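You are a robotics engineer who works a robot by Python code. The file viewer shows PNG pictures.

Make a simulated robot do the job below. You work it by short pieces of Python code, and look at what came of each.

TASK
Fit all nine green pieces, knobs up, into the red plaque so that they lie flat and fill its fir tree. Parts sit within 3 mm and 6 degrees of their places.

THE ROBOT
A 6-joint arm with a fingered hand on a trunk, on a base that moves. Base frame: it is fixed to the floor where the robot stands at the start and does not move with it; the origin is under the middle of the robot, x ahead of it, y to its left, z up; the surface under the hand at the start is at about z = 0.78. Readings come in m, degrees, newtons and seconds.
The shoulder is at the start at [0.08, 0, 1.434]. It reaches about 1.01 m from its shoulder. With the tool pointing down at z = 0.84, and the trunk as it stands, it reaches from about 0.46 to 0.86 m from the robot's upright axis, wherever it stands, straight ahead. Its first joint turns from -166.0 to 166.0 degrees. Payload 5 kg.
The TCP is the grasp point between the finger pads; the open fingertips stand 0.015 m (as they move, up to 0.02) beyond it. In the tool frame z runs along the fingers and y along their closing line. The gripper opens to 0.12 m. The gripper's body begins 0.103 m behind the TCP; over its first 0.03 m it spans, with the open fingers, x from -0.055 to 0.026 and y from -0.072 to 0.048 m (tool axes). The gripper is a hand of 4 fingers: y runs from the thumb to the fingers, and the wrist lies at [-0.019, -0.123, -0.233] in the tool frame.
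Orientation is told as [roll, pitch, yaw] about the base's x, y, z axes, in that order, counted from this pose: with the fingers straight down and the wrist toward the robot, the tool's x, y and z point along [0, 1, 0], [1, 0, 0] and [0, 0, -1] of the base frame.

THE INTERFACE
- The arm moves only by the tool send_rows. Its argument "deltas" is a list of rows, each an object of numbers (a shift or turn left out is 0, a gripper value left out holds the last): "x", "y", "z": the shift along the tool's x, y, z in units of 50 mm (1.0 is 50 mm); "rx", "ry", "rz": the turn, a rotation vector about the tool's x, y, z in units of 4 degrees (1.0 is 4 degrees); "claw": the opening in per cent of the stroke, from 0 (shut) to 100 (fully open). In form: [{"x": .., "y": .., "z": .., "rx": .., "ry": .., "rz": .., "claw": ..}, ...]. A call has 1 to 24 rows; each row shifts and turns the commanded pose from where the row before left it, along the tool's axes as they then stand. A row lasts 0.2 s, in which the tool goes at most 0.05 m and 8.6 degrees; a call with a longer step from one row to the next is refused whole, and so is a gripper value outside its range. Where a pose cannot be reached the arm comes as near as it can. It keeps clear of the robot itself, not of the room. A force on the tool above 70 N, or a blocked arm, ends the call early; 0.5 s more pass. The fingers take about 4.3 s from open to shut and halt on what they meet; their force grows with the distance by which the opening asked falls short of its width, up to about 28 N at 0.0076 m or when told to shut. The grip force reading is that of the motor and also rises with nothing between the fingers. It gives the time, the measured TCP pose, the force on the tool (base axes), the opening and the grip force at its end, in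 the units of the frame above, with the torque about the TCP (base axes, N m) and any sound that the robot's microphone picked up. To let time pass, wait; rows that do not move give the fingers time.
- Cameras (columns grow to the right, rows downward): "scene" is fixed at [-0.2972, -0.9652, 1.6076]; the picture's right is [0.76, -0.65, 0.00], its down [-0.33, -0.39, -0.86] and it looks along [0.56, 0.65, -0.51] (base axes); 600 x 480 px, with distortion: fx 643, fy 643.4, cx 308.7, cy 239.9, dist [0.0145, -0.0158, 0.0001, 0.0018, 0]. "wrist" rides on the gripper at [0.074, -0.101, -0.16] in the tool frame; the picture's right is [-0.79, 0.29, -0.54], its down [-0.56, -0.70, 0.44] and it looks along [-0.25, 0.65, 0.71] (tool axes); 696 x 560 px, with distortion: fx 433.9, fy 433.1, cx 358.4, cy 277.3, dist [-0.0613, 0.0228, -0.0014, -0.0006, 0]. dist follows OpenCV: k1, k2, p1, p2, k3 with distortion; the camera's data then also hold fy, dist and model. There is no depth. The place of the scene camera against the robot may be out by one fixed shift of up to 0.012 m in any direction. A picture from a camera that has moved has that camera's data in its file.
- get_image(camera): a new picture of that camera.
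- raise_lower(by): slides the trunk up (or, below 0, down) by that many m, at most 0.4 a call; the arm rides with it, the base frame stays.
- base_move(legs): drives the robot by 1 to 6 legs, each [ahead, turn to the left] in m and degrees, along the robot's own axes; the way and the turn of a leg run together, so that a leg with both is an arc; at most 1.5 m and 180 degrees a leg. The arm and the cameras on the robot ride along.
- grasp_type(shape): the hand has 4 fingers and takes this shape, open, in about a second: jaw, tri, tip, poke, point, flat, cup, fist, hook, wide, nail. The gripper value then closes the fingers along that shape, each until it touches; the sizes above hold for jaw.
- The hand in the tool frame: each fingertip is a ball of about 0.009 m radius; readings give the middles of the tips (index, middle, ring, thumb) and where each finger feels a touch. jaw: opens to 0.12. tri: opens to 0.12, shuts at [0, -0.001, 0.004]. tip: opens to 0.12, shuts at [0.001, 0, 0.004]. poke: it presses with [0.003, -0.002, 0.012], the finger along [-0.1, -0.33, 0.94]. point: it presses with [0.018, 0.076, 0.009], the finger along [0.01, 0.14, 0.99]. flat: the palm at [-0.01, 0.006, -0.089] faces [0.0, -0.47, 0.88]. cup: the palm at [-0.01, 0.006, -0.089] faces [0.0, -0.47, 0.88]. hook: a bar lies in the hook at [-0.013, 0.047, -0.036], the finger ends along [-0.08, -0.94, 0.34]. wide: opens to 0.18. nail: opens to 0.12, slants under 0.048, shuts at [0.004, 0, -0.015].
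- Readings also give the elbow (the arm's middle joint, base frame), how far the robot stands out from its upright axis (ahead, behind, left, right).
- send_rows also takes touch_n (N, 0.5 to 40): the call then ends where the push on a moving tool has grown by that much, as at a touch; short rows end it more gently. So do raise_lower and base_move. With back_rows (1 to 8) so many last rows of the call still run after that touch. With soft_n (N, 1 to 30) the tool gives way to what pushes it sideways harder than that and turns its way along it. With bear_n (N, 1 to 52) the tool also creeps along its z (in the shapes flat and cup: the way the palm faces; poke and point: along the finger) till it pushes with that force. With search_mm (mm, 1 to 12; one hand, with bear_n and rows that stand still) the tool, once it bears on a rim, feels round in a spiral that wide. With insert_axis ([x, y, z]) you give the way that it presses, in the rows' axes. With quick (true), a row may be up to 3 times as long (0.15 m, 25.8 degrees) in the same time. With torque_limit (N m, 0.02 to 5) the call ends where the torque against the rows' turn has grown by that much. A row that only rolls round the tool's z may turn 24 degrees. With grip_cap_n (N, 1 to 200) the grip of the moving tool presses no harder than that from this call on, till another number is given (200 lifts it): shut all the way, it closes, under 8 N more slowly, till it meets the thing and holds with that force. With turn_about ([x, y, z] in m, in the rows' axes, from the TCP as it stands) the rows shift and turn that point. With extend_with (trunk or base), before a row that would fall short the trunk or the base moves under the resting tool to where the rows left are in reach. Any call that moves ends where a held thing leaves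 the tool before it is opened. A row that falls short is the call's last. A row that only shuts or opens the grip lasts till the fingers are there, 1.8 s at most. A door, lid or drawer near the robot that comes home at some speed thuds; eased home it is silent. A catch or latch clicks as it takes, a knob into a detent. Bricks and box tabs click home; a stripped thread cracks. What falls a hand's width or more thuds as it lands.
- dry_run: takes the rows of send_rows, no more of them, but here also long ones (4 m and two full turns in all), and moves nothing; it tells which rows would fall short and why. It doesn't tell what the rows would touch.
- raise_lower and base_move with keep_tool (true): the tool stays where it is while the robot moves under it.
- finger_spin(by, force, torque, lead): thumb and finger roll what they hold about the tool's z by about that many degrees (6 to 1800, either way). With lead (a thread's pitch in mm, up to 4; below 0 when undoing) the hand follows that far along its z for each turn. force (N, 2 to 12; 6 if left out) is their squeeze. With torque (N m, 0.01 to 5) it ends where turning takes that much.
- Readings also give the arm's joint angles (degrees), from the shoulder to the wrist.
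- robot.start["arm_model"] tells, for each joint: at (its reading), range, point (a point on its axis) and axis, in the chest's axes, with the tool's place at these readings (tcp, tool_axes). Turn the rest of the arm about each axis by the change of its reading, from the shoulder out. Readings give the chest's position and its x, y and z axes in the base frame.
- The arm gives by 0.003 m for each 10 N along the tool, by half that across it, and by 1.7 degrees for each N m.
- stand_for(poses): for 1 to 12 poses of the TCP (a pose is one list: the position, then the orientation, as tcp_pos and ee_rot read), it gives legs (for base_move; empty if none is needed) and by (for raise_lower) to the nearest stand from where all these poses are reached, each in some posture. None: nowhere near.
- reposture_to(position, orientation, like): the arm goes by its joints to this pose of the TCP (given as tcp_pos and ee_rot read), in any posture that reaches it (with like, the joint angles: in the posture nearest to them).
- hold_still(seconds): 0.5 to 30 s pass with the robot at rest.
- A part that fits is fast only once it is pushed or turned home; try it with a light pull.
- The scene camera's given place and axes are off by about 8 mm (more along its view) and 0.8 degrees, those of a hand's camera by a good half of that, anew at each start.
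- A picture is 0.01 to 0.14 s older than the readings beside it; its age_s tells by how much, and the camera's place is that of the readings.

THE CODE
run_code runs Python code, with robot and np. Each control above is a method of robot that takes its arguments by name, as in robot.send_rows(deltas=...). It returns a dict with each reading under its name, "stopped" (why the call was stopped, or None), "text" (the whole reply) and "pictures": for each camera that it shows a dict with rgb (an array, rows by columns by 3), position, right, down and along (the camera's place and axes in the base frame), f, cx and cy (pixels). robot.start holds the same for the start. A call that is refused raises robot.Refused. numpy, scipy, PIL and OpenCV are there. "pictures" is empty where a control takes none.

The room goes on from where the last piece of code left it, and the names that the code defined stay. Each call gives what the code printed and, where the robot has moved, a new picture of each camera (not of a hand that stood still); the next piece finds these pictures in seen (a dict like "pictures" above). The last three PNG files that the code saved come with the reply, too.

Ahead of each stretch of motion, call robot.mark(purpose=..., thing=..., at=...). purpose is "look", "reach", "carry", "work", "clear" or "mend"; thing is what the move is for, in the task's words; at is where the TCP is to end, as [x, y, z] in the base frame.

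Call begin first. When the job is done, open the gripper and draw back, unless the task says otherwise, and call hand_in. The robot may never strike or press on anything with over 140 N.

Request:
begin()

```text
The code runs in /workdir/runs/start0.
t: 0.0
tcp_pos: [0.7099, -0.0748, 1.0394]
ee_rot: [0.1, 0.1, 0.0]
contact_force: [0.2, -0.4, -0.2]
torque: [0.02, -0.02, 0.0]
width: 0.1197
gripper_force: 0.1
shape: jaw
fingertips: [[0.0073, 0.0684, 0.0043], [-0.0141, 0.0692, 0.0043], [-0.0355, 0.0691, -0.0003], [-0.0002, -0.0689, 0.0021]]
joint angles: [10.5, 28.0, 0.0, 100.2, 6.3, -91.7, -8.3]
elbow: [0.3016, -0.0434, 1.0941]
trunk travel left (down, up): [-0.713, 0.127]
robot x, y, heading: [-0.0012, 0.0017, 0.2]
stands out: [0.803, 0.296, 0.338, 0.338]
chest position: [0.0, -0.0007, 1.4333]
chest axes: [[1.0, 0.0, -0.0001], [0.0, 1.0, 0.0], [0.0001, 0.0, 1.0]]
at 0 s; pictures: scene, wrist
```

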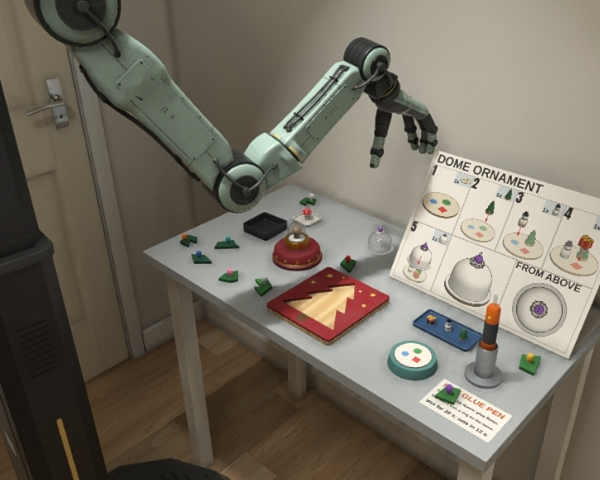

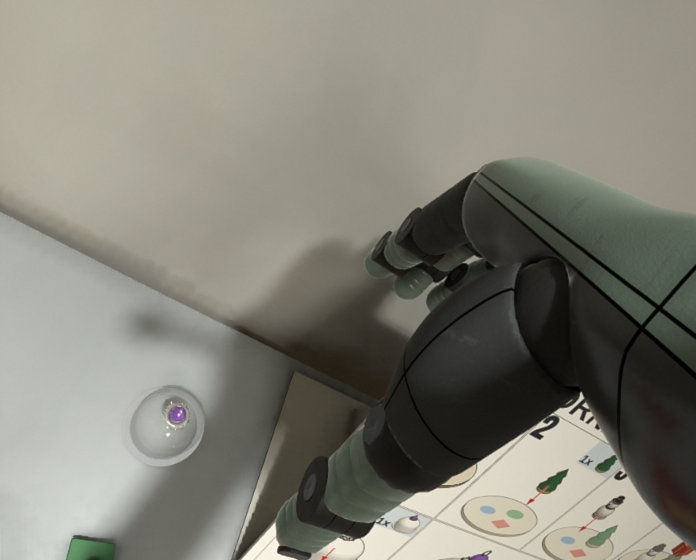

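```python
import cv2, json
from PIL import Image
s=robot.start
print(s.keys())
for k,v in s.items():
    if k not in('pictures','text'): print(k,v)
for c,p in s['pictures'].items():
    print(c,{k:v for k,v in p.items() if k!='rgb'})
im=s['pictures']['scene']['rgb']
def crop(im,x0,y0,x1,y1,f,name):
    c=cv2.resize(im[y0:y1,x0:x1],None,fx=f,fy=f,interpolation=cv2.INTER_CUBIC)
    Image.fromarray(c).save(name)
crop(im,160,180,400,360,5,'a.png')
crop(im,370,280,600,460,5,'b.png')
print([m for m in dir(robot) if not m.startswith('_')])
```

```text
dict_keys(['stopped', 'text', 't', 'tcp_pos', 'ee_rot', 'contact_force', 'torque', 'width', 'gripper_force', 'shape', 'fingertips', 'joint angles', 'elbow', 'trunk travel left (down, up)', 'robot x, y, heading', 'stands out', 'chest position', 'chest axes', 'pictures', 'arm_model'])
stopped None
t 0.0
tcp_pos [0.7099, -0.0748, 1.0394]
ee_rot [0.1, 0.1, 0.0]
contact_force [0.2, -0.4, -0.2]
torque [0.02, -0.02, 0.0]
width 0.1197
gripper_force 0.1
shape jaw
fingertips [[0.0073, 0.0684, 0.0043], [-0.0141, 0.0692, 0.0043], [-0.0355, 0.0691, -0.0003], [-0.0002, -0.0689, 0.0021]]
joint angles [10.5, 28.0, 0.0, 100.2, 6.3, -91.7, -8.3]
elbow [0.3016, -0.0434, 1.0941]
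trunk travel left (down, up) [-0.713, 0.127]
robot x, y, heading [-0.0012, 0.0017, 0.2]
stands out [0.803, 0.296, 0.338, 0.338]
chest position [0.0, -0.0007, 1.4333]
chest axes [[1.0, 0.0, -0.0001], [0.0, 1.0, 0.0], [0.0001, 0.0, 1.0]]
arm_model {'at': [10.54, 28.04, 0.0, 100.22, 6.32, -91.71, -8.26], 'range': [[-164.0, 164.0], [-66.0, 124.0], [0.0, 0.0], [2.0, 147.0], [-164.0, 164.0], [-115.0, 115.0], [-172.0, 172.0]], 'point': [[0.0799, 0.0, 0.1051], [0.0799, 0.0, 0.0001], [0.1363, -0.0105, -0.1077], [0.3016, -0.0412, -0.341], [0.4092, -0.0612, -0.3041], [0.5876, -0.0944, -0.1609], [0.6297, -0.0944, -0.2169]], 'axis': [[0.0001, 0.0, -1.0], [-0.183, -0.9831, 0.0], [0.0, 0.0, 0.0], [-0.183, -0.9831, 0.0], [0.7719, -0.1437, 0.6193], [-0.1148, -0.9896, -0.0864], [0.6019, -0.0001, -0.7986]], 'slides': [False, False, False, False, False, False, False], 'tcp': [0.7105, -0.075, -0.3939], 'tool_axes': [[0.0001, 1.0, -0.0001], [1.0, -0.0001, 0.0001], [0.0001, -0.0001, -1.0]]}
scene {'position': array([-0.2972, -0.9652,  1.6076]), 'right': array([ 0.7598, -0.6501,  0.    ]), 'down': array([-0.3335, -0.3898, -0.8584]), 'along': array([ 0.5581,  0.6523, -0.5129]), 'f': 643.0, 'cx': 308.7, 'cy': 239.9, 'fy': 643.4, 'dist': array([ 0.0145, -0.0158,  0.0001,  0.0018,  0.    ]), 'model': 'radial', 'age_s': 0.085}
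wrist {'position': array([ 0.6101, -0.0027,  1.1993]), 'right': array([ 0.2881, -0.7891,  0.5425]), 'down': array([-0.7008, -0.5598, -0.4422]), 'along': array([ 0.6527, -0.2528, -0.7142]), 'f': 433.9, 'cx': 358.4, 'cy': 277.3, 'fy': 433.1, 'dist': array([-0.0613,  0.0228, -0.0014, -0.0006,  0.    ]), 'model': 'radial', 'age_s': 0.08}
['Refused', 'start']
at 0 s; pictures: a.png, b.png
```

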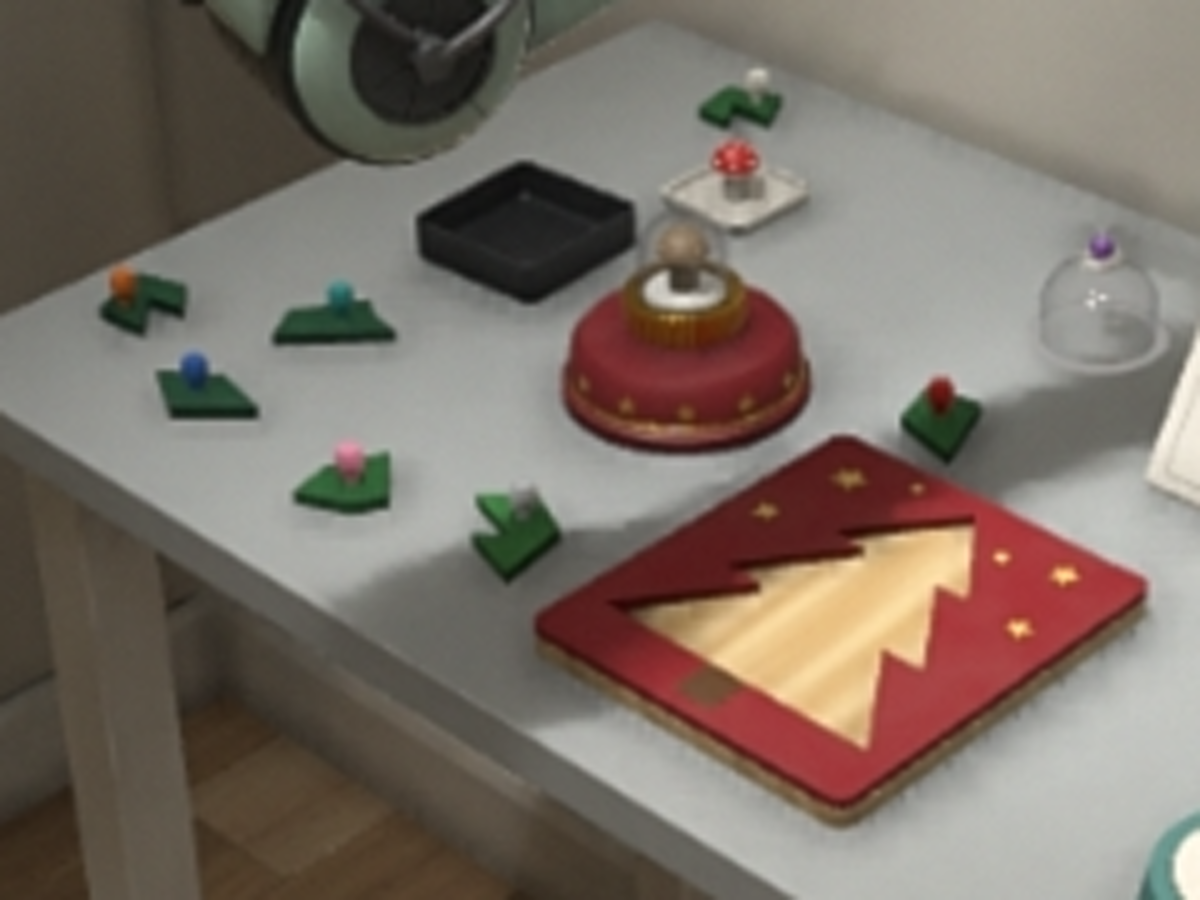

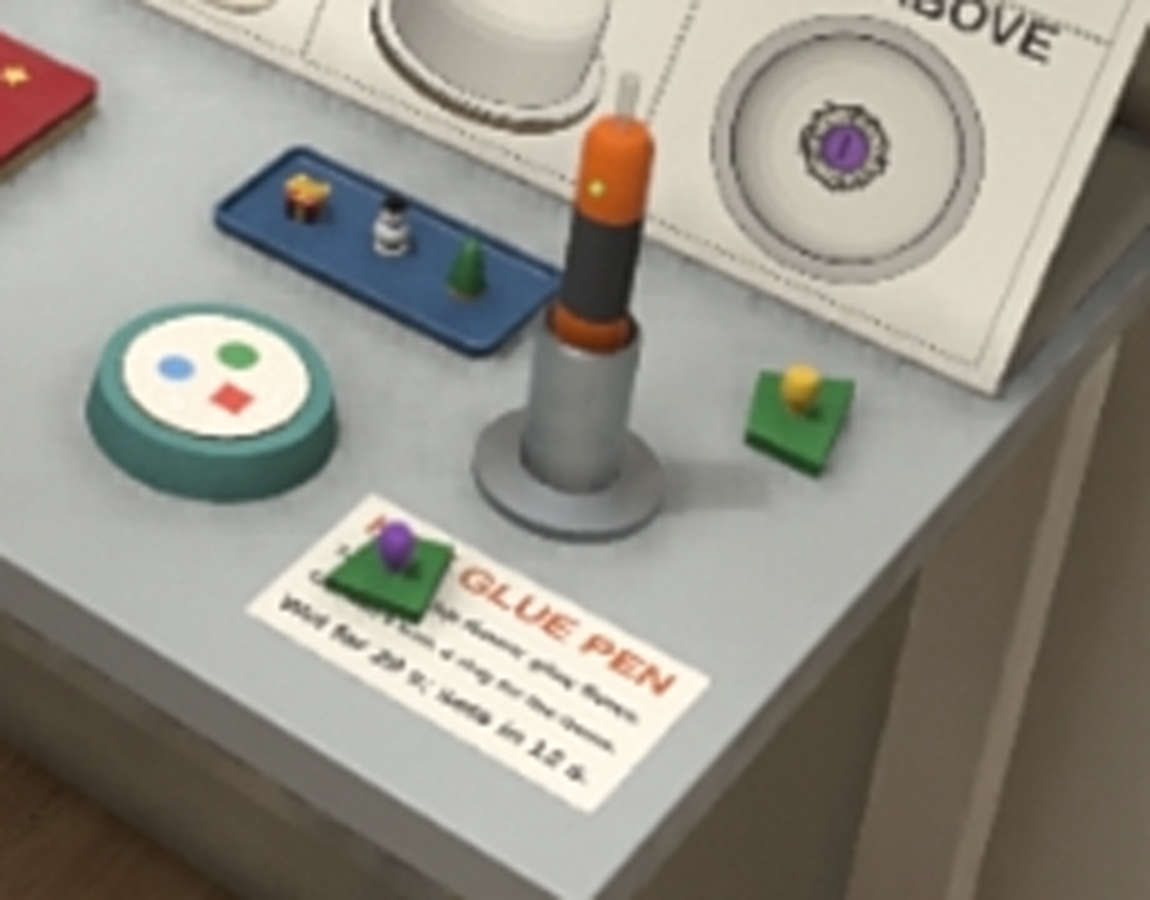

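```python
from scipy.spatial.transform import Rotation as Rot
def camKD(p):
    return np.array([[p['f'],0,p['cx']],[0,p.get('fy',p['f']),p['cy']],[0,0,1.]]), np.array(p['dist'],float)
def camR(p):
    R=np.array([p['right'],p['down'],p['along']],float)
    u,_,vt=np.linalg.svd(R); return u@vt
def proj(p,P):
    P=np.asarray(P,float); sh=P.shape[:-1]
    Q=(P.reshape(-1,3)-p['position'])@camR(p).T
    x=Q[:,0]/Q[:,2]; y=Q[:,1]/Q[:,2]
    k1,k2,p1,p2,k3=p['dist']; r2=x*x+y*y
    rad=1+k1*r2+k2*r2**2+k3*r2**3
    xd=x*rad+2*p1*x*y+p2*(r2+2*x*x); yd=y*rad+p1*(r2+2*y*y)+2*p2*x*y
    uv=np.stack([p['f']*xd+p['cx'],p['fy']*yd+p['cy']],-1)
    uv[Q[:,2]<=0.01]=-1e4
    return uv.reshape(sh+(2,))
def ray(p,uv):
    K,D=camKD(p); uv=np.asarray(uv,float).reshape(-1,1,2)
    n=cv2.undistortPointsIter(uv,K,D,None,None,(cv2.TERM_CRITERIA_COUNT|cv2.TERM_CRITERIA_EPS,50,1e-10)).reshape(-1,2)
    d=np.c_[n,np.ones(len(n))]@camR(p); return d/np.linalg.norm(d,axis=1,keepdims=True)
def back(p,uv,z):
    d=ray(p,uv); t=(z-p['position'][2])/d[:,2]; return p['position']+d*t[:,None]
def ortho(p,x0,x1,y0,y1,z,res,im=None):
    # picture: up = +x, right = -y
    xs=np.arange(x1,x0,-res); ys=np.arange(y1,y0,-res)
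    X,Y=np.meshgrid(xs,ys,indexing='ij')
    uv=proj(p,np.stack([X,Y,np.full_like(X,z)],-1)).astype(np.float32)
    return cv2.remap(p['rgb'] if im is None else im,uv[...,0],uv[...,1],cv2.INTER_CUBIC)
def grid(o,x1,y1,res,step):
    o=np.ascontiguousarray(o.copy()); H,W=o.shape[:2]
    ov=o.copy()
    for x in np.arange(np.floor(x1/step)*step,x1-H*res,-step):
        r=int(round((x1-x)/res)); cv2.line(ov,(0,r),(W,r),(0,255,255),1); cv2.putText(o,'%.2f'%x,(2,r-2),0,0.4,(0,0,255),1);cv2.putText(ov,'%.2f'%x,(2,r-2),0,0.4,(0,0,255),1)
    for y in np.arange(np.floor(y1/step)*step,y1-W*res,-step):
        c=int(round((y1-y)/res)); cv2.line(ov,(c,0),(c,H),(0,255,255),1); cv2.putText(o,'%.2f'%y,(c+2,12),0,0.4,(0,0,255),1);cv2.putText(ov,'%.2f'%y,(c+2,12),0,0.4,(0,0,255),1)
    return cv2.addWeighted(o,0.7,ov,0.3,0)
r=robot.get_image(camera='scene'); print(r['text'], r.keys())
ims=[robot.get_image(camera='scene')['pictures']['scene']['rgb'].astype(float) for i in range(8)]
print(np.std(ims,axis=0).mean())
S0=dict(s['pictures']['scene']); S0['rgb']=np.mean(ims,0).round().astype(np.uint8)
o=ortho(S0,0.3,0.95,-0.7,0.55,0.786,0.0008)
Image.fromarray(grid(o,0.95,0.55,0.0008,0.05)).save('a.png')
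```

```text
taken dict_keys(['stopped', 'text', 'taken', 'pictures'])
0.7030500079224398
at 0 s; pictures: a.png
```

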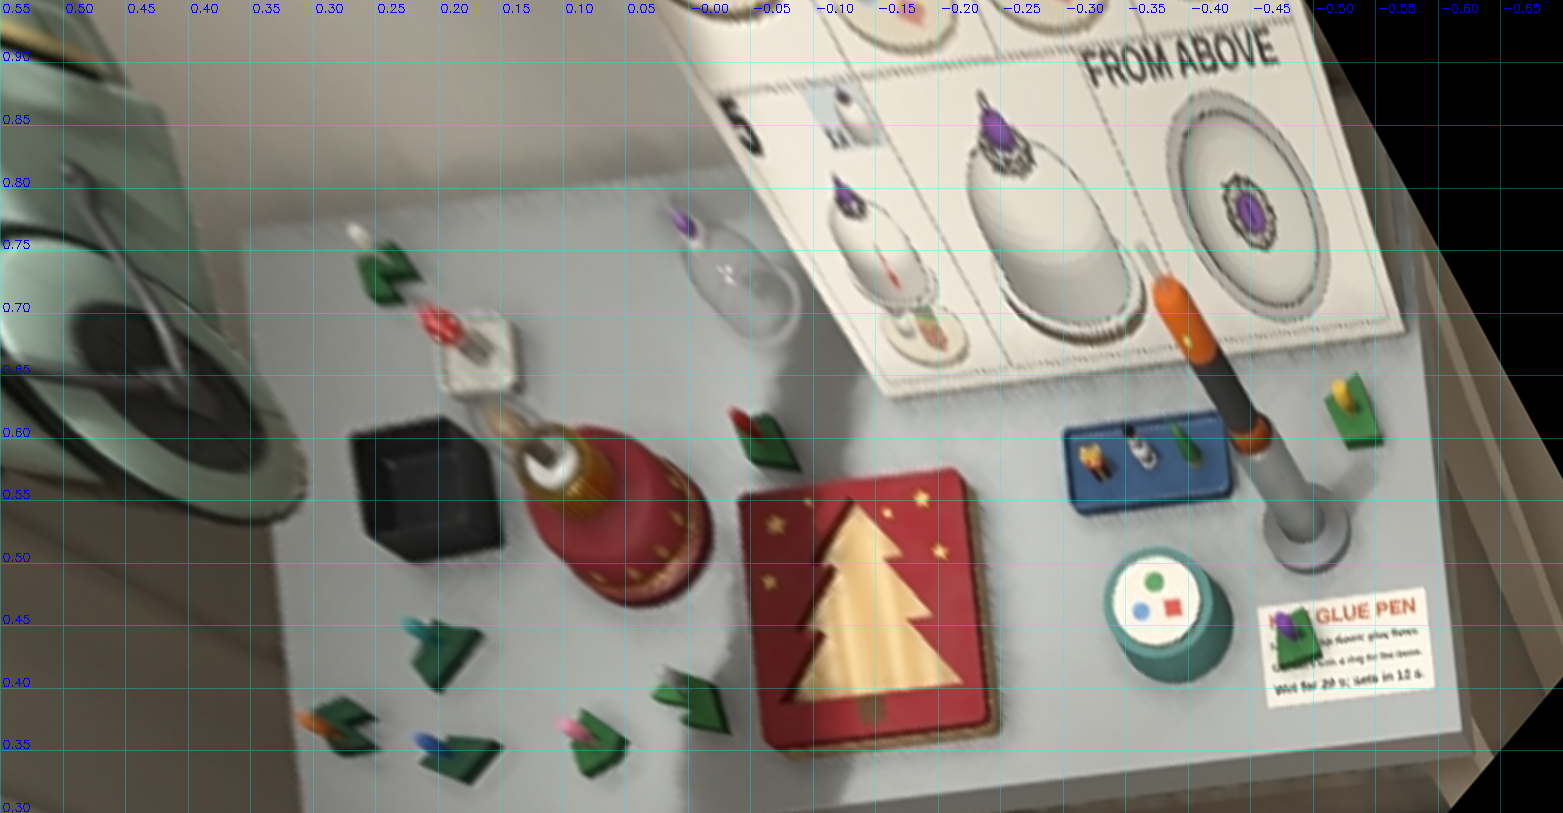

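```python
ims=[robot.get_image(camera='scene')['pictures']['scene']['rgb'].astype(float) for i in range(16)]
S0['rgb']=np.mean(ims,0).round().astype(np.uint8)
W0=s['pictures']['wrist']
def tri(obs):
    A=np.zeros((3,3));b=np.zeros(3)
    for p,uv in obs:
        d=ray(p,[uv])[0]; M=np.eye(3)-np.outer(d,d); A+=M; b+=M@p['position']
    X=np.linalg.solve(A,b); return X,[ (proj(p,X)-uv).round(2) for p,uv in obs]
print(tri([(S0,(160+1102/5-.4,180+245/5-.4)),(W0,(178,414))]))
P0=dict(white=(0.73,0.24),orange=(0.368,0.275),teal=(0.43,0.195),blue=(0.345,0.182),pink=(0.355,0.075),grey=(0.39,-0.008),red=(0.597,-0.063),yellow=(0.62,-0.532),purple=(0.44,-0.487))
tiles=[]
for k,(x,y) in P0.items():
    o=ortho(S0,x-.045,x+.045,y-.045,y+.045,0.786,0.0002)[:450,:450]
    o=grid(o,x+.045,y+.045,0.0002,0.01); cv2.putText(o,k,(200,440),0,0.7,(255,255,255),2); tiles.append(o)
Image.fromarray(np.vstack([np.hstack(tiles[i*3:i*3+3]) for i in range(3)])).save('a.png')
o=ortho(S0,0.33,0.59,-0.27,-0.02,0.786,0.0002)
Image.fromarray(grid(o,0.59,-0.02,0.0002,0.01)).save('b.png')
```

```text
(array([ 0.71925248, -0.03952218,  0.82351086]), [array([-1.55,  0.39]), array([ 4.77, -2.05])])
at 0 s; pictures: a.png, b.png
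```

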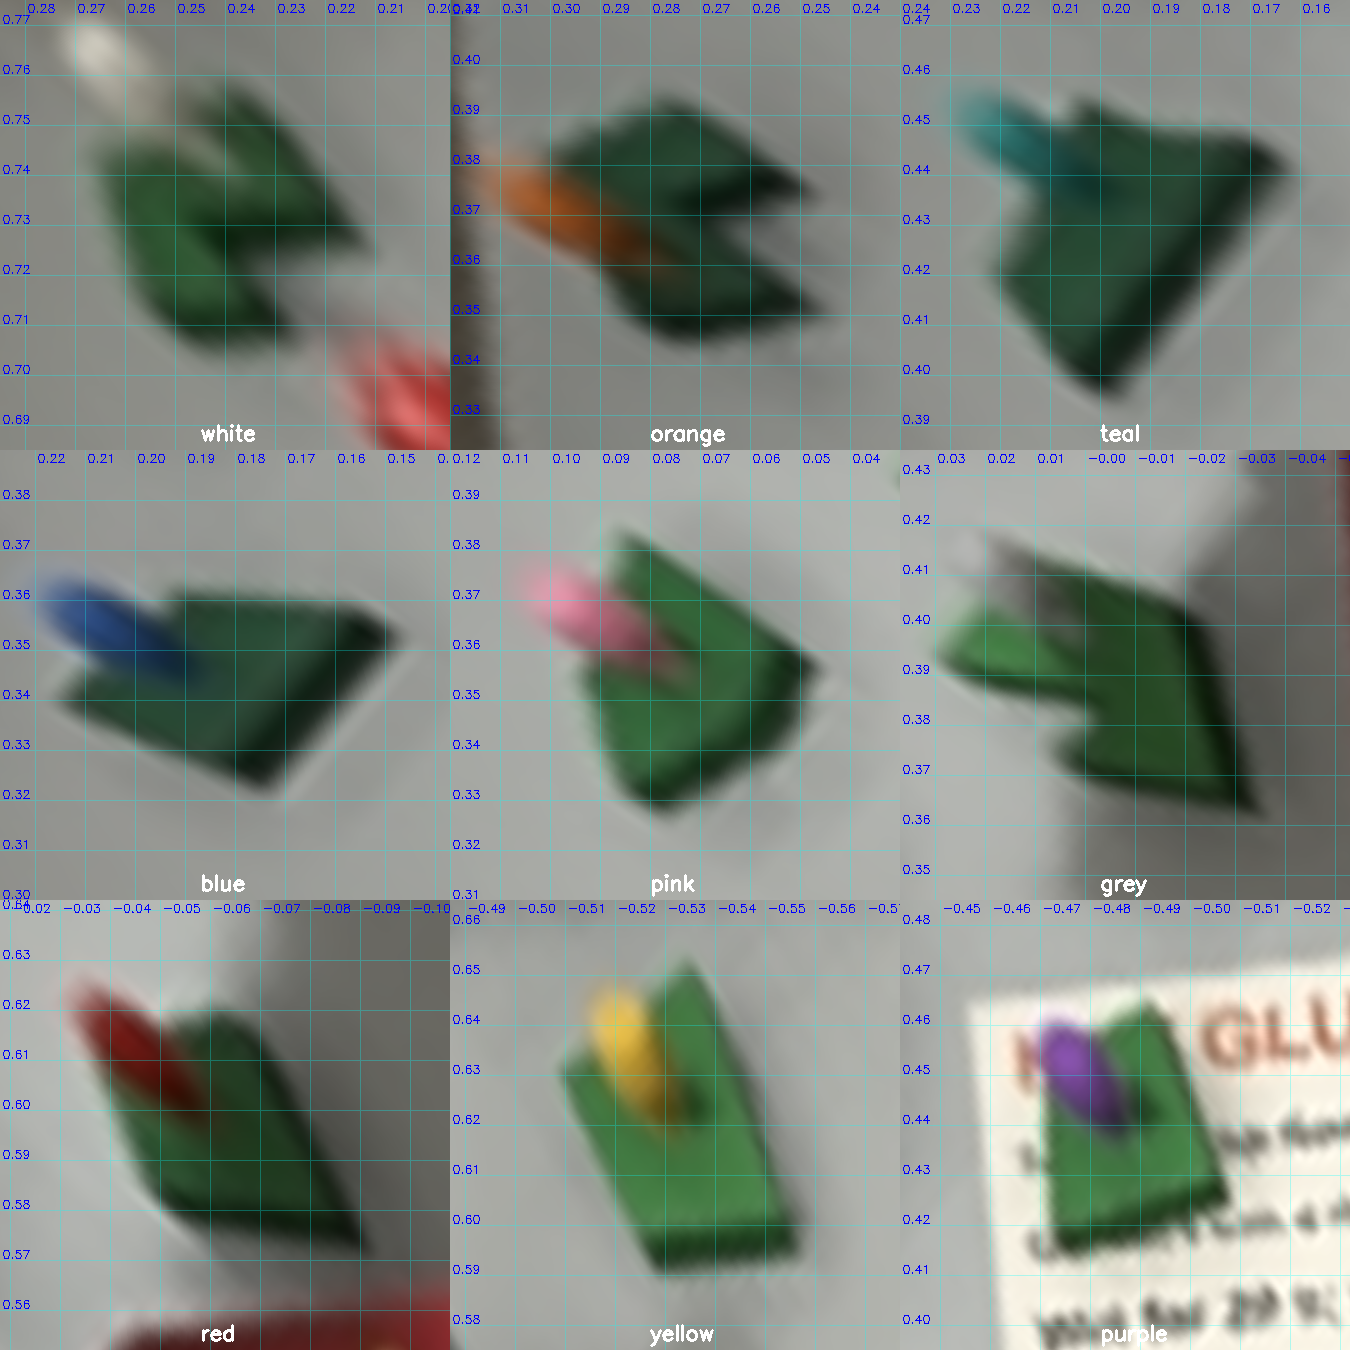

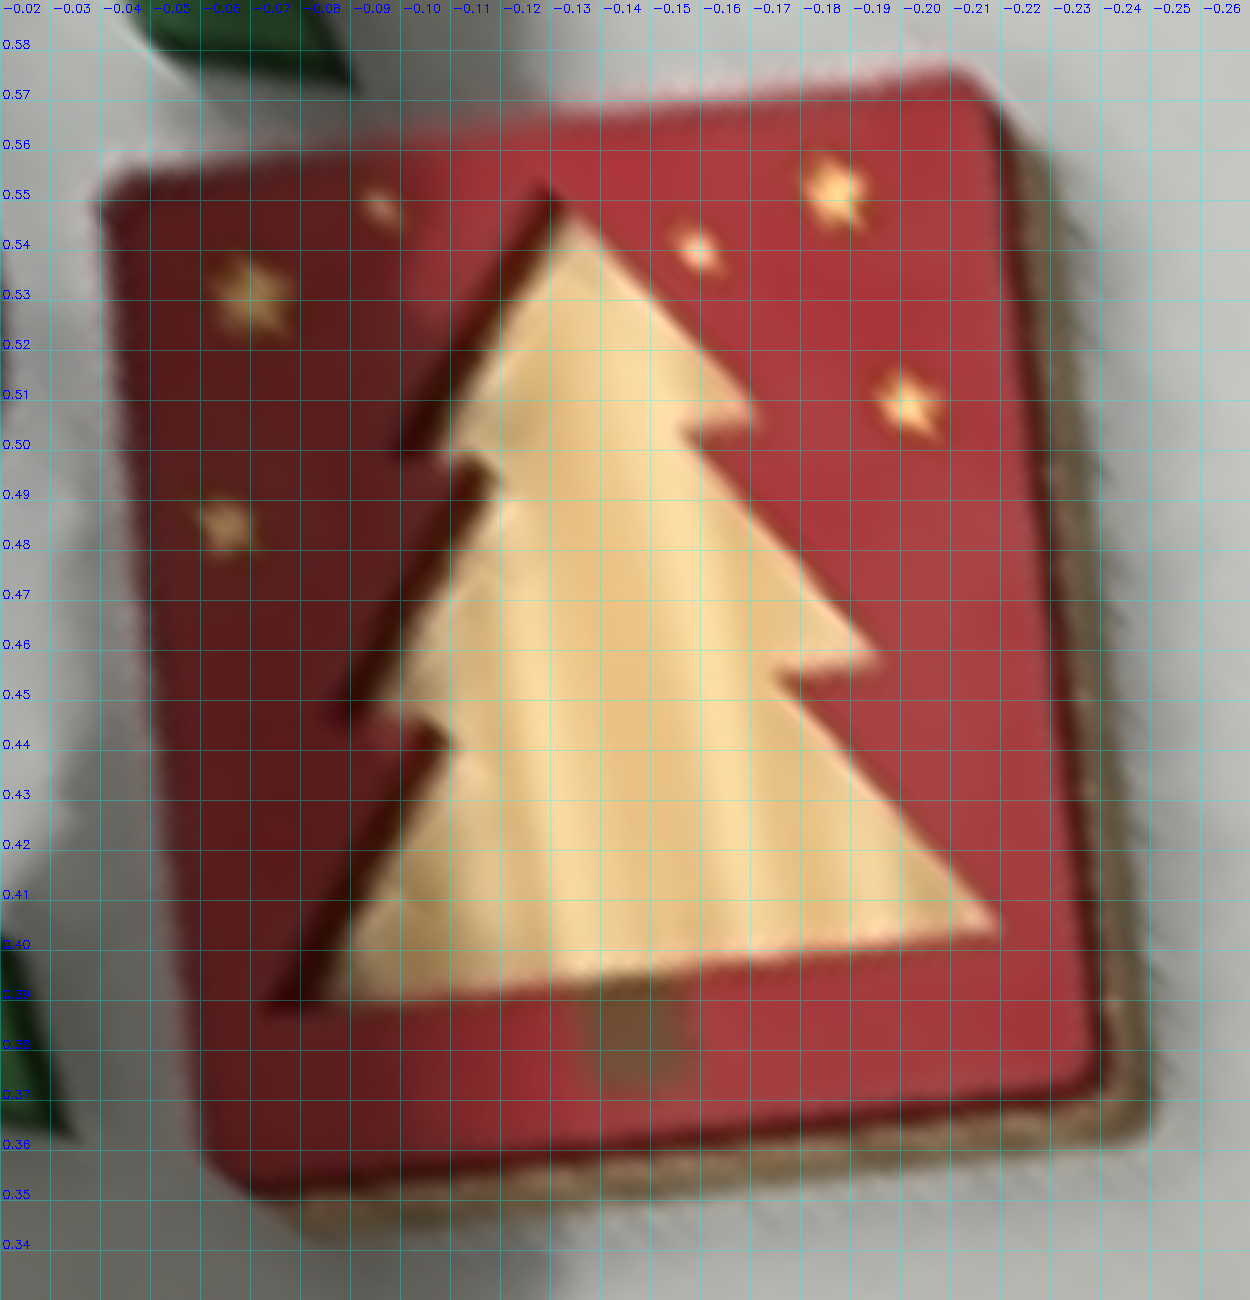

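```python
from scipy.optimize import least_squares
AM=s['arm_model']
R0=np.array([[0,1,0],[1,0,0],[0,0,-1.]]).T
def rpy2R(rpy): return Rot.from_euler('xyz',rpy,degrees=True).as_matrix()@R0
def R2rpy(R): return Rot.from_matrix(R@R0.T).as_euler('xyz',degrees=True)
JI=[0,1,3,4,5,6]
def fk(q):
    R=np.eye(3);t=np.zeros(3);pts=[]
    for i in range(7):
        a=np.array(AM['axis'][i]);p=np.array(AM['point'][i])
        pts.append(R@p+t)
        if i==2: continue
        Ri=Rot.from_rotvec(a/np.linalg.norm(a)*np.radians(q[i]-AM['at'][i])).as_matrix()
        t=t+R@(p-Ri@p);R=R@Ri
    return R@np.array(AM['tcp'])+t,R@np.array(AM['tool_axes']).T,np.array(pts)
def ik(p,R,q0,chest=np.array([0,0,1.4333])):
    def f(x):
        q=np.zeros(7);q[JI]=x;pp,RR,_=fk(q)
        return np.r_[(pp+chest-p)*10,Rot.from_matrix(RR@R.T).as_rotvec()]
    r=least_squares(f,np.array(q0)[JI]); q=np.zeros(7);q[JI]=r.x
    return q,np.abs(r.fun).max()
def row_between(p,R,p2,R2):
    d=R.T@(p2-p)/0.05; rv=np.degrees(Rot.from_matrix(R.T@R2).as_rotvec())/4
    return dict(x=float(d[0]),y=float(d[1]),z=float(d[2]),rx=float(rv[0]),ry=float(rv[1]),rz=float(rv[2]))
CUR=dict(p=np.array(s['tcp_pos']),R=rpy2R([0,0,0]))
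def dry(wps):
    p,R=CUR['p'],CUR['R'];rows=[]
    for p2,rpy in wps:
        p2=np.array(p2,float);R2=rpy2R(rpy);rows.append(row_between(p,R,p2,R2));p,R=p2,R2
    return robot.dry_run(deltas=rows)
r=dry([([0.5,0,0.95],[0,0,0]),([0.40,0.0,0.81],[0,0,0])]);print(r)
r=dry([([0.5,0,0.95],[0,0,0]),([0.41,-0.14,0.81],[0,0,0])]);print(r)
r=dry([([0.5,0,0.95],[0,0,0]),([0.45,-0.14,0.81],[0,0,0])]);print(r)
print(robot.stand_for(poses=[[x,y,0.80,0,0,float(np.degrees(np.arctan2(y,x)))] for x,y in P0.values()]))
print(robot.stand_for(poses=[[x,y,0.80,0,0,0] for x,y in P0.values()]))
```

```text
{'stopped': None, 'text': "would fall short: row 2 (row 2: the arm would meet the robot's body; short by 0.089 m and 0.0 degrees; no clear posture reaches the last pose from here; it does with the base -0.1 m ahead and 0.0 to the left; it does with the tool turned by [0.0, 15.0, 0.0] degrees about the base axes; with extend_with the robot looks for a place from which the rows are in reach)\nfingertips at the last pose, as now bent (base frame): [[0.469, 0.008, 0.806], [0.47, -0.014, 0.805], [0.47, -0.036, 0.81], [0.332, 0.0, 0.808]]", 'would fall short': "row 2 (row 2: the arm would meet the robot's body; short by 0.089 m and 0.0 degrees; no clear posture reaches the last pose from here; it does with the base -0.1 m ahead and 0.0 to the left; it does with the tool turned by [0.0, 15.0, 0.0] degrees about the base axes; with extend_with the robot looks for a place from which the rows are in reach)", 'fingertips at the last pose, as now bent (base frame)': [[0.469, 0.008, 0.806], [0.47, -0.014, 0.805], [0.47, -0.036, 0.81], [0.332, 0.0, 0.808]], 'pictures': {}}
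{'stopped': None, 'text': "would fall short: row 2 (row 2: the arm would meet the robot's body; short by 0.057 m and 0.0 degrees; another posture of the arm reaches the last pose; with extend_with the robot looks for a place from which the rows are in reach)\nfingertips at the last pose, as now bent (base frame): [[0.479, -0.132, 0.806], [0.48, -0.154, 0.805], [0.48, -0.176, 0.81], [0.342, -0.14, 0.808]]", 'would fall short': "row 2 (row 2: the arm would meet the robot's body; short by 0.057 m and 0.0 degrees; another posture of the arm reaches the last pose; with extend_with the robot looks for a place from which the rows are in reach)", 'fingertips at the last pose, as now bent (base frame)': [[0.479, -0.132, 0.806], [0.48, -0.154, 0.805], [0.48, -0.176, 0.81], [0.342, -0.14, 0.808]], 'pictures': {}}
{'stopped': None, 'text': 'every row is in reach\nfingertips at the last pose, as now bent (base frame): [[0.519, -0.132, 0.806], [0.52, -0.154, 0.805], [0.52, -0.176, 0.81], [0.382, -0.14, 0.808]]', 'every row is in reach': '', 'fingertips at the last pose, as now bent (base frame)': [[0.519, -0.132, 0.806], [0.52, -0.154, 0.805], [0.52, -0.176, 0.81], [0.382, -0.14, 0.808]], 'pictures': {}}
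{'stopped': None, 'text': 'legs: [[0.0, -45.0], [0.2121, 0.0], [0.0, 45.0]]\nby: -0.1', 'legs': [[0.0, -45.0], [0.2121, 0.0], [0.0, 45.0]], 'by': -0.1, 'pictures': {}}
{'stopped': None, 'text': 'legs: [[0.0, -45.0], [0.2121, 0.0], [0.0, 45.0]]\nby: -0.1', 'legs': [[0.0, -45.0], [0.2121, 0.0], [0.0, 45.0]], 'by': -0.1, 'pictures': {}}
at 0 s; pictures: scene, wrist
```

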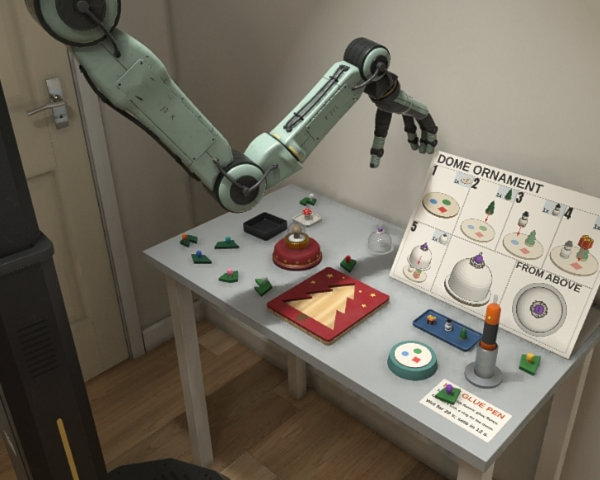

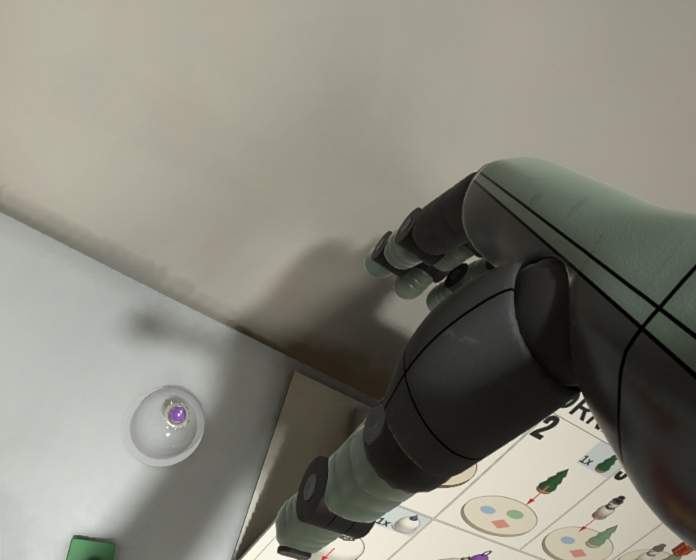

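```python
import time
q0=np.array(AM['at'])
t0=time.time()
for z in (1.0,0.95,0.9,0.85,0.8,0.75,0.70,0.67):
    line=''
    for x in (0.34,0.38,0.42,0.44,0.46,0.48,0.5,0.72,0.76,0.8,0.84,0.88):
        r=dry([([0.6,0,z],[0,0,0]),([x,0.0,z],[0,0,0])])
        ok='every row' in r['text']
        line+=' %.2f:%s'%(x,'ok' if ok else ('B' if 'body' in r['text'] else '--'))
    print(z,line)
print(time.time()-t0)
for p in ([0.46,0,0.8],[0.55,0,0.8],[0.65,0,0.8],[0.8,0,0.8]):
    q=q0.copy()
    for sg in (1,-1):
        q=q0.copy()
        for yaw in range(0,181,30):
            q,e=ik(np.array(p),rpy2R([0,0,sg*yaw]),q); print(p,sg*yaw,q.round(0),round(e,3),(fk(q)[2][3]+[0,0,1.433]).round(2))
```

```text
1.0  0.34:-- 0.38:-- 0.42:ok 0.44:ok 0.46:ok 0.48:ok 0.50:ok 0.72:ok 0.76:ok 0.80:ok 0.84:ok 0.88:ok
0.95  0.34:B 0.38:B 0.42:B 0.44:ok 0.46:ok 0.48:ok 0.50:ok 0.72:ok 0.76:ok 0.80:ok 0.84:ok 0.88:ok
0.9  0.34:B 0.38:B 0.42:B 0.44:B 0.46:ok 0.48:ok 0.50:ok 0.72:ok 0.76:ok 0.80:ok 0.84:ok 0.88:ok
0.85  0.34:B 0.38:B 0.42:B 0.44:B 0.46:ok 0.48:ok 0.50:ok 0.72:ok 0.76:ok 0.80:ok 0.84:ok 0.88:--
0.8  0.34:B 0.38:B 0.42:B 0.44:B 0.46:ok 0.48:ok 0.50:ok 0.72:ok 0.76:ok 0.80:ok 0.84:-- 0.88:--
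0.75  0.34:B 0.38:B 0.42:B 0.44:B 0.46:ok 0.48:ok 0.50:ok 0.72:ok 0.76:ok 0.80:ok 0.84:-- 0.88:--
0.7  0.34:B 0.38:B 0.42:B 0.44:B 0.46:ok 0.48:ok 0.50:ok 0.72:ok 0.76:ok 0.80:-- 0.84:-- 0.88:--
0.67  0.34:B 0.38:B 0.42:B 0.44:ok 0.46:ok 0.48:ok 0.50:ok 0.72:ok 0.76:-- 0.80:-- 0.84:-- 0.88:--
17.22075581550598
[0.46, 0, 0.8] 0 [  4. -17.   0. 114.   3. -60.  -5.] 0.0 [-0.    0.01  1.03]
[0.46, 0, 0.8] 30 [ 15. -12.   0. 110.  27. -72. -48.] 0.0 [0.03 0.01 1.03]
[0.46, 0, 0.8] 60 [ 19.  -4.   0. 101.  36. -90. -77.] 0.0 [ 0.09 -0.    1.02]
[0.46, 0, 0.8] 90 [  17.    5.    0.   91.   37. -106. -100.] 0.0 [ 0.15 -0.02  1.03]
[0.46, 0, 0.8] 120 [  12.   13.    0.   82.   30. -118. -123.] 0.0 [ 0.2  -0.03  1.04]
[0.46, 0, 0.8] 150 [   5.   17.    0.   76.   18. -126. -149.] 0.0 [ 0.24 -0.01  1.06]
[0.46, 0, 0.8] 180 [  -2.   18.    0.   74.    2. -129. -177.] 0.0 [0.24 0.01 1.06]
[0.46, 0, 0.8] 0 [  4. -17.   0. 114.   3. -60.  -5.] 0.0 [-0.    0.01  1.03]
[0.46, 0, 0.8] -30 [-10. -16.   0. 113. -24. -69.  43.] 0.0 [ 0.01 -0.01  1.03]
[0.46, 0, 0.8] -60 [-18.  -9.   0. 107. -36. -89.  76.] 0.0 [ 0.06 -0.01  1.02]
[0.46, 0, 0.8] -90 [ -19.    0.    0.   98.  -37. -107.  101.] 0.0 [0.12 0.01 1.03]
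[0.46, 0, 0.8] -120 [ -15.    8.    0.   87.  -29. -120.  126.] 0.0 [0.17 0.03 1.04]
[0.46, 0, 0.8] -150 [  -9.   15.    0.   79.  -16. -128.  153.] 0.0 [0.22 0.02 1.05]
[0.46, 0, 0.8] -180 [  -2.   18.    0.   74.    2. -129.  183.] 0.0 [0.24 0.01 1.06]
[0.55, 0, 0.8] 0 [  3.  -5.   0. 103.   2. -61.  -4.] 0.0 [ 0.09 -0.    1.02]
[0.55, 0, 0.8] 30 [ 12.   0.   0.  97.  25. -70. -45.] 0.0 [ 0.12 -0.01  1.03]
[0.55, 0, 0.8] 60 [ 15.   9.   0.  87.  36. -86. -75.] 0.0 [ 0.18 -0.03  1.04]
[0.55, 0, 0.8] 90 [  14.   18.    0.   74.   36. -100. -100.] 0.0 [ 0.24 -0.04  1.06]
[0.55, 0, 0.8] 120 [  10.   27.    0.   60.   29. -110. -125.] 0.0 [ 0.3  -0.04  1.09]
[0.55, 0, 0.8] 150 [   4.   33.    0.   49.   17. -116. -151.] 0.0 [ 0.33 -0.02  1.11]
[0.55, 0, 0.8] 180 [  -2.   35.    0.   47.    1. -119. -178.] 0.0 [0.34 0.01 1.12]
[0.55, 0, 0.8] 0 [  3.  -5.   0. 103.   2. -61.  -4.] 0.0 [ 0.09 -0.    1.02]
[0.55, 0, 0.8] -30 [ -7.  -3.   0. 101. -23. -69.  40.] 0.0 [0.09 0.   1.02]
[0.55, 0, 0.8] -60 [-14.   3.   0.  94. -35. -86.  73.] 0.0 [0.14 0.01 1.03]
[0.55, 0, 0.8] -90 [ -15.   12.    0.   82.  -37. -103.   99.] 0.0 [0.2  0.03 1.04]
[0.55, 0, 0.8] -120 [ -13.   22.    0.   68.  -29. -114.  126.] 0.0 [0.26 0.04 1.07]
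[0.55, 0, 0.8] -150 [  -8.   30.    0.   55.  -15. -119.  155.] 0.0 [0.31 0.03 1.1 ]
[0.55, 0, 0.8] -180 [  -2.   35.    0.   47.    1. -119.  182.] 0.0 [0.34 0.01 1.12]
[0.65, 0, 0.8] 0 [  2.  10.   0.  86.   2. -59.  -3.] 0.0 [ 0.19 -0.    1.04]
[0.65, 0, 0.8] 30 [  9.  14.   0.  80.  25. -66. -44.] 0.0 [ 0.22 -0.02  1.05]
[0.65, 0, 0.8] 60 [ 12.  24.   0.  66.  36. -79. -76.] 0.0 [ 0.27 -0.04  1.08]
[0.65, 0, 0.8] 90 [  12.   37.    0.   43.   36.  -89. -105.] 0.0 [ 0.35 -0.06  1.13]
[0.65, 0, 0.8] 120 [   8.   53.    0.   12.   28.  -87. -135.] 0.053 [ 0.42 -0.05  1.22]
[0.65, 0, 0.8] 150 [   4.   54.    0.   12.   15.  -91. -157.] 0.147 [ 0.43 -0.02  1.23]
[0.65, 0, 0.8] 180 [  -2.   54.    0.   12.    1.  -94. -179.] 0.165 [0.43 0.01 1.23]
[0.65, 0, 0.8] 0 [  2.  10.   0.  86.   2. -59.  -3.] 0.0 [ 0.19 -0.    1.04]
[0.65, 0, 0.8] -30 [ -6.  11.   0.  84. -23. -65.  40.] 0.0 [0.19 0.01 1.04]
[0.65, 0, 0.8] -60 [-11.  18.   0.  75. -35. -81.  73.] 0.0 [0.24 0.03 1.06]
[0.65, 0, 0.8] -90 [-13.  28.   0.  58. -36. -95. 102.] 0.0 [0.3  0.05 1.09]
[0.65, 0, 0.8] -120 [-11.  44.   0.  29. -27. -98. 133.] 0.0 [0.39 0.06 1.17]
[0.65, 0, 0.8] -150 [ -7.  53.   0.  12. -14. -94. 158.] 0.097 [0.43 0.04 1.22]
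[0.65, 0, 0.8] -180 [ -2.  54.   0.  12.   1. -94. 181.] 0.165 [0.43 0.01 1.23]
[0.8, 0, 0.8] 0 [  2.  35.   0.  46.   2. -44.  -3.] 0.0 [ 0.35 -0.01  1.12]
[0.8, 0, 0.8] 30 [  7.  45.   0.  26.  31. -45. -54.] 0.0 [ 0.39 -0.04  1.18]
[0.8, 0, 0.8] 60 [  9.  53.   0.  12.  42. -48. -91.] 0.128 [ 0.42 -0.05  1.22]
[0.8, 0, 0.8] 90 [   8.   54.    0.   12.   39.  -55. -115.] 0.295 [ 0.43 -0.05  1.22]
[0.8, 0, 0.8] 120 [   6.   55.    0.   12.   29.  -62. -137.] 0.466 [ 0.43 -0.04  1.23]
[0.8, 0, 0.8] 150 [   3.   56.    0.   12.   16.  -67. -159.] 0.591 [ 0.44 -0.02  1.24]
[0.8, 0, 0.8] 180 [  -1.   56.    0.   12.    1.  -70. -182.] 0.615 [0.44 0.01 1.24]
[0.8, 0, 0.8] 0 [  2.  35.   0.  46.   2. -44.  -3.] 0.0 [ 0.35 -0.01  1.12]
[0.8, 0, 0.8] -30 [ -4.  38.   0.  42. -26. -50.  46.] 0.0 [0.36 0.02 1.13]
[0.8, 0, 0.8] -60 [ -8.  52.   0.  12. -42. -54.  90.] 0.037 [0.42 0.05 1.22]
[0.8, 0, 0.8] -90 [ -8.  53.   0.  12. -38. -61. 113.] 0.192 [0.42 0.05 1.22]
[0.8, 0, 0.8] -120 [ -7.  54.   0.  12. -28. -67. 134.] 0.365 [0.43 0.04 1.23]
[0.8, 0, 0.8] -150 [ -5.  55.   0.  12. -14. -70. 156.] 0.525 [0.44 0.03 1.23]
[0.8, 0, 0.8] -180 [ -1.  56.   0.  12.   1. -70. 178.] 0.615 [0.44 0.01 1.24]
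at 0 s; pictures: scene, wrist
```

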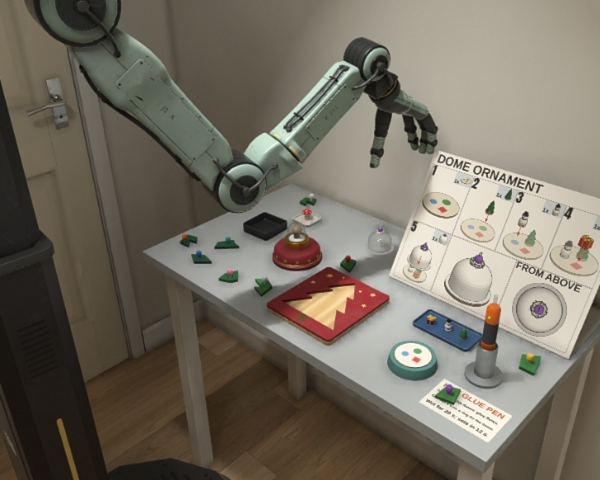

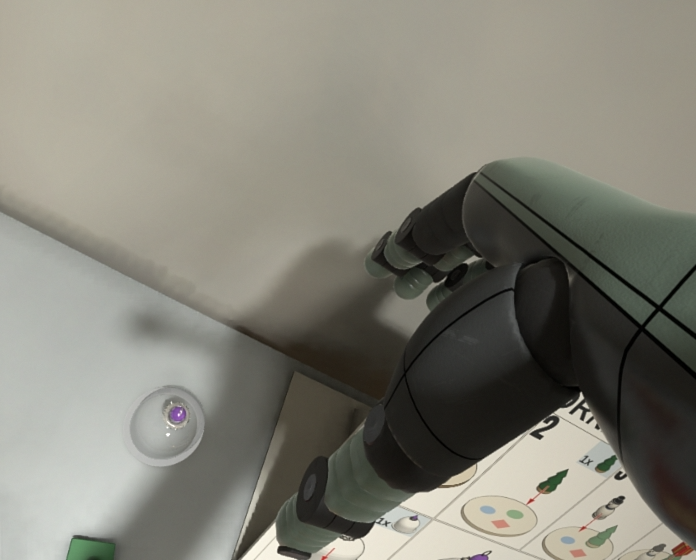

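```python
Rs=rpy2R(s['ee_rot'])
CT=Rs.T@(W0['position']-np.array(s['tcp_pos'])); CR=camR(W0)@Rs
print(CT,CR)
def wcam(p,R):
    c={k:W0[k] for k in('f','fy','cx','cy','dist')}; M=CR@R.T
    c.update(position=np.array(p)+R@CT,right=M[0],down=M[1],along=M[2]); return c
uu,vv=np.meshgrid(np.arange(696),np.arange(560))
_c=wcam([0,0,0],np.eye(3)); RAYT=ray(_c,np.stack([uu,vv],-1).reshape(-1,2))  # rays in tool frame
def simview(p,rpy,poly=np.array([[696,220],[510,155],[400,230],[340,340],[335,410],[420,420],[580,400],[696,540]])):
    R=rpy2R(rpy);c=wcam(p,R);d=RAYT@R.T;t=(0.786-c['position'][2])/np.minimum(d[:,2],-1e-3)
    uv=proj(S0,c['position']+d*t[:,None]).reshape(560,696,2).astype(np.float32)
    o=cv2.remap(S0['rgb'],uv[...,0],uv[...,1],cv2.INTER_LINEAR); cv2.polylines(o,[poly],True,(255,0,255),2)
    cv2.putText(o,str(p)+str(rpy),(10,20),0,0.6,(255,255,0),2); return o
V=[([0.50,-0.2,0.94],[0,25,0]),([0.46,-0.16,0.92],[0,25,0]),([0.44,-0.05,0.93],[0,25,0]),([0.42,0.08,0.92],[0,25,0]),([0.40,0.1,0.9],[0,25,30]),([0.42,0.12,0.9],[0,15,60])]
t=[simview(*v) for v in V]
Image.fromarray(np.vstack([np.hstack(t[:3]),np.hstack(t[3:])])).save('a.png')
```

```text
[ 0.07237866 -0.10007893 -0.15959949] [[-0.7881626   0.28711096 -0.54439601]
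 [-0.56059413 -0.69998133  0.44244815]
 [-0.25403533  0.65390629  0.71265182]]
at 0 s; pictures: none, as the robot has not moved
```

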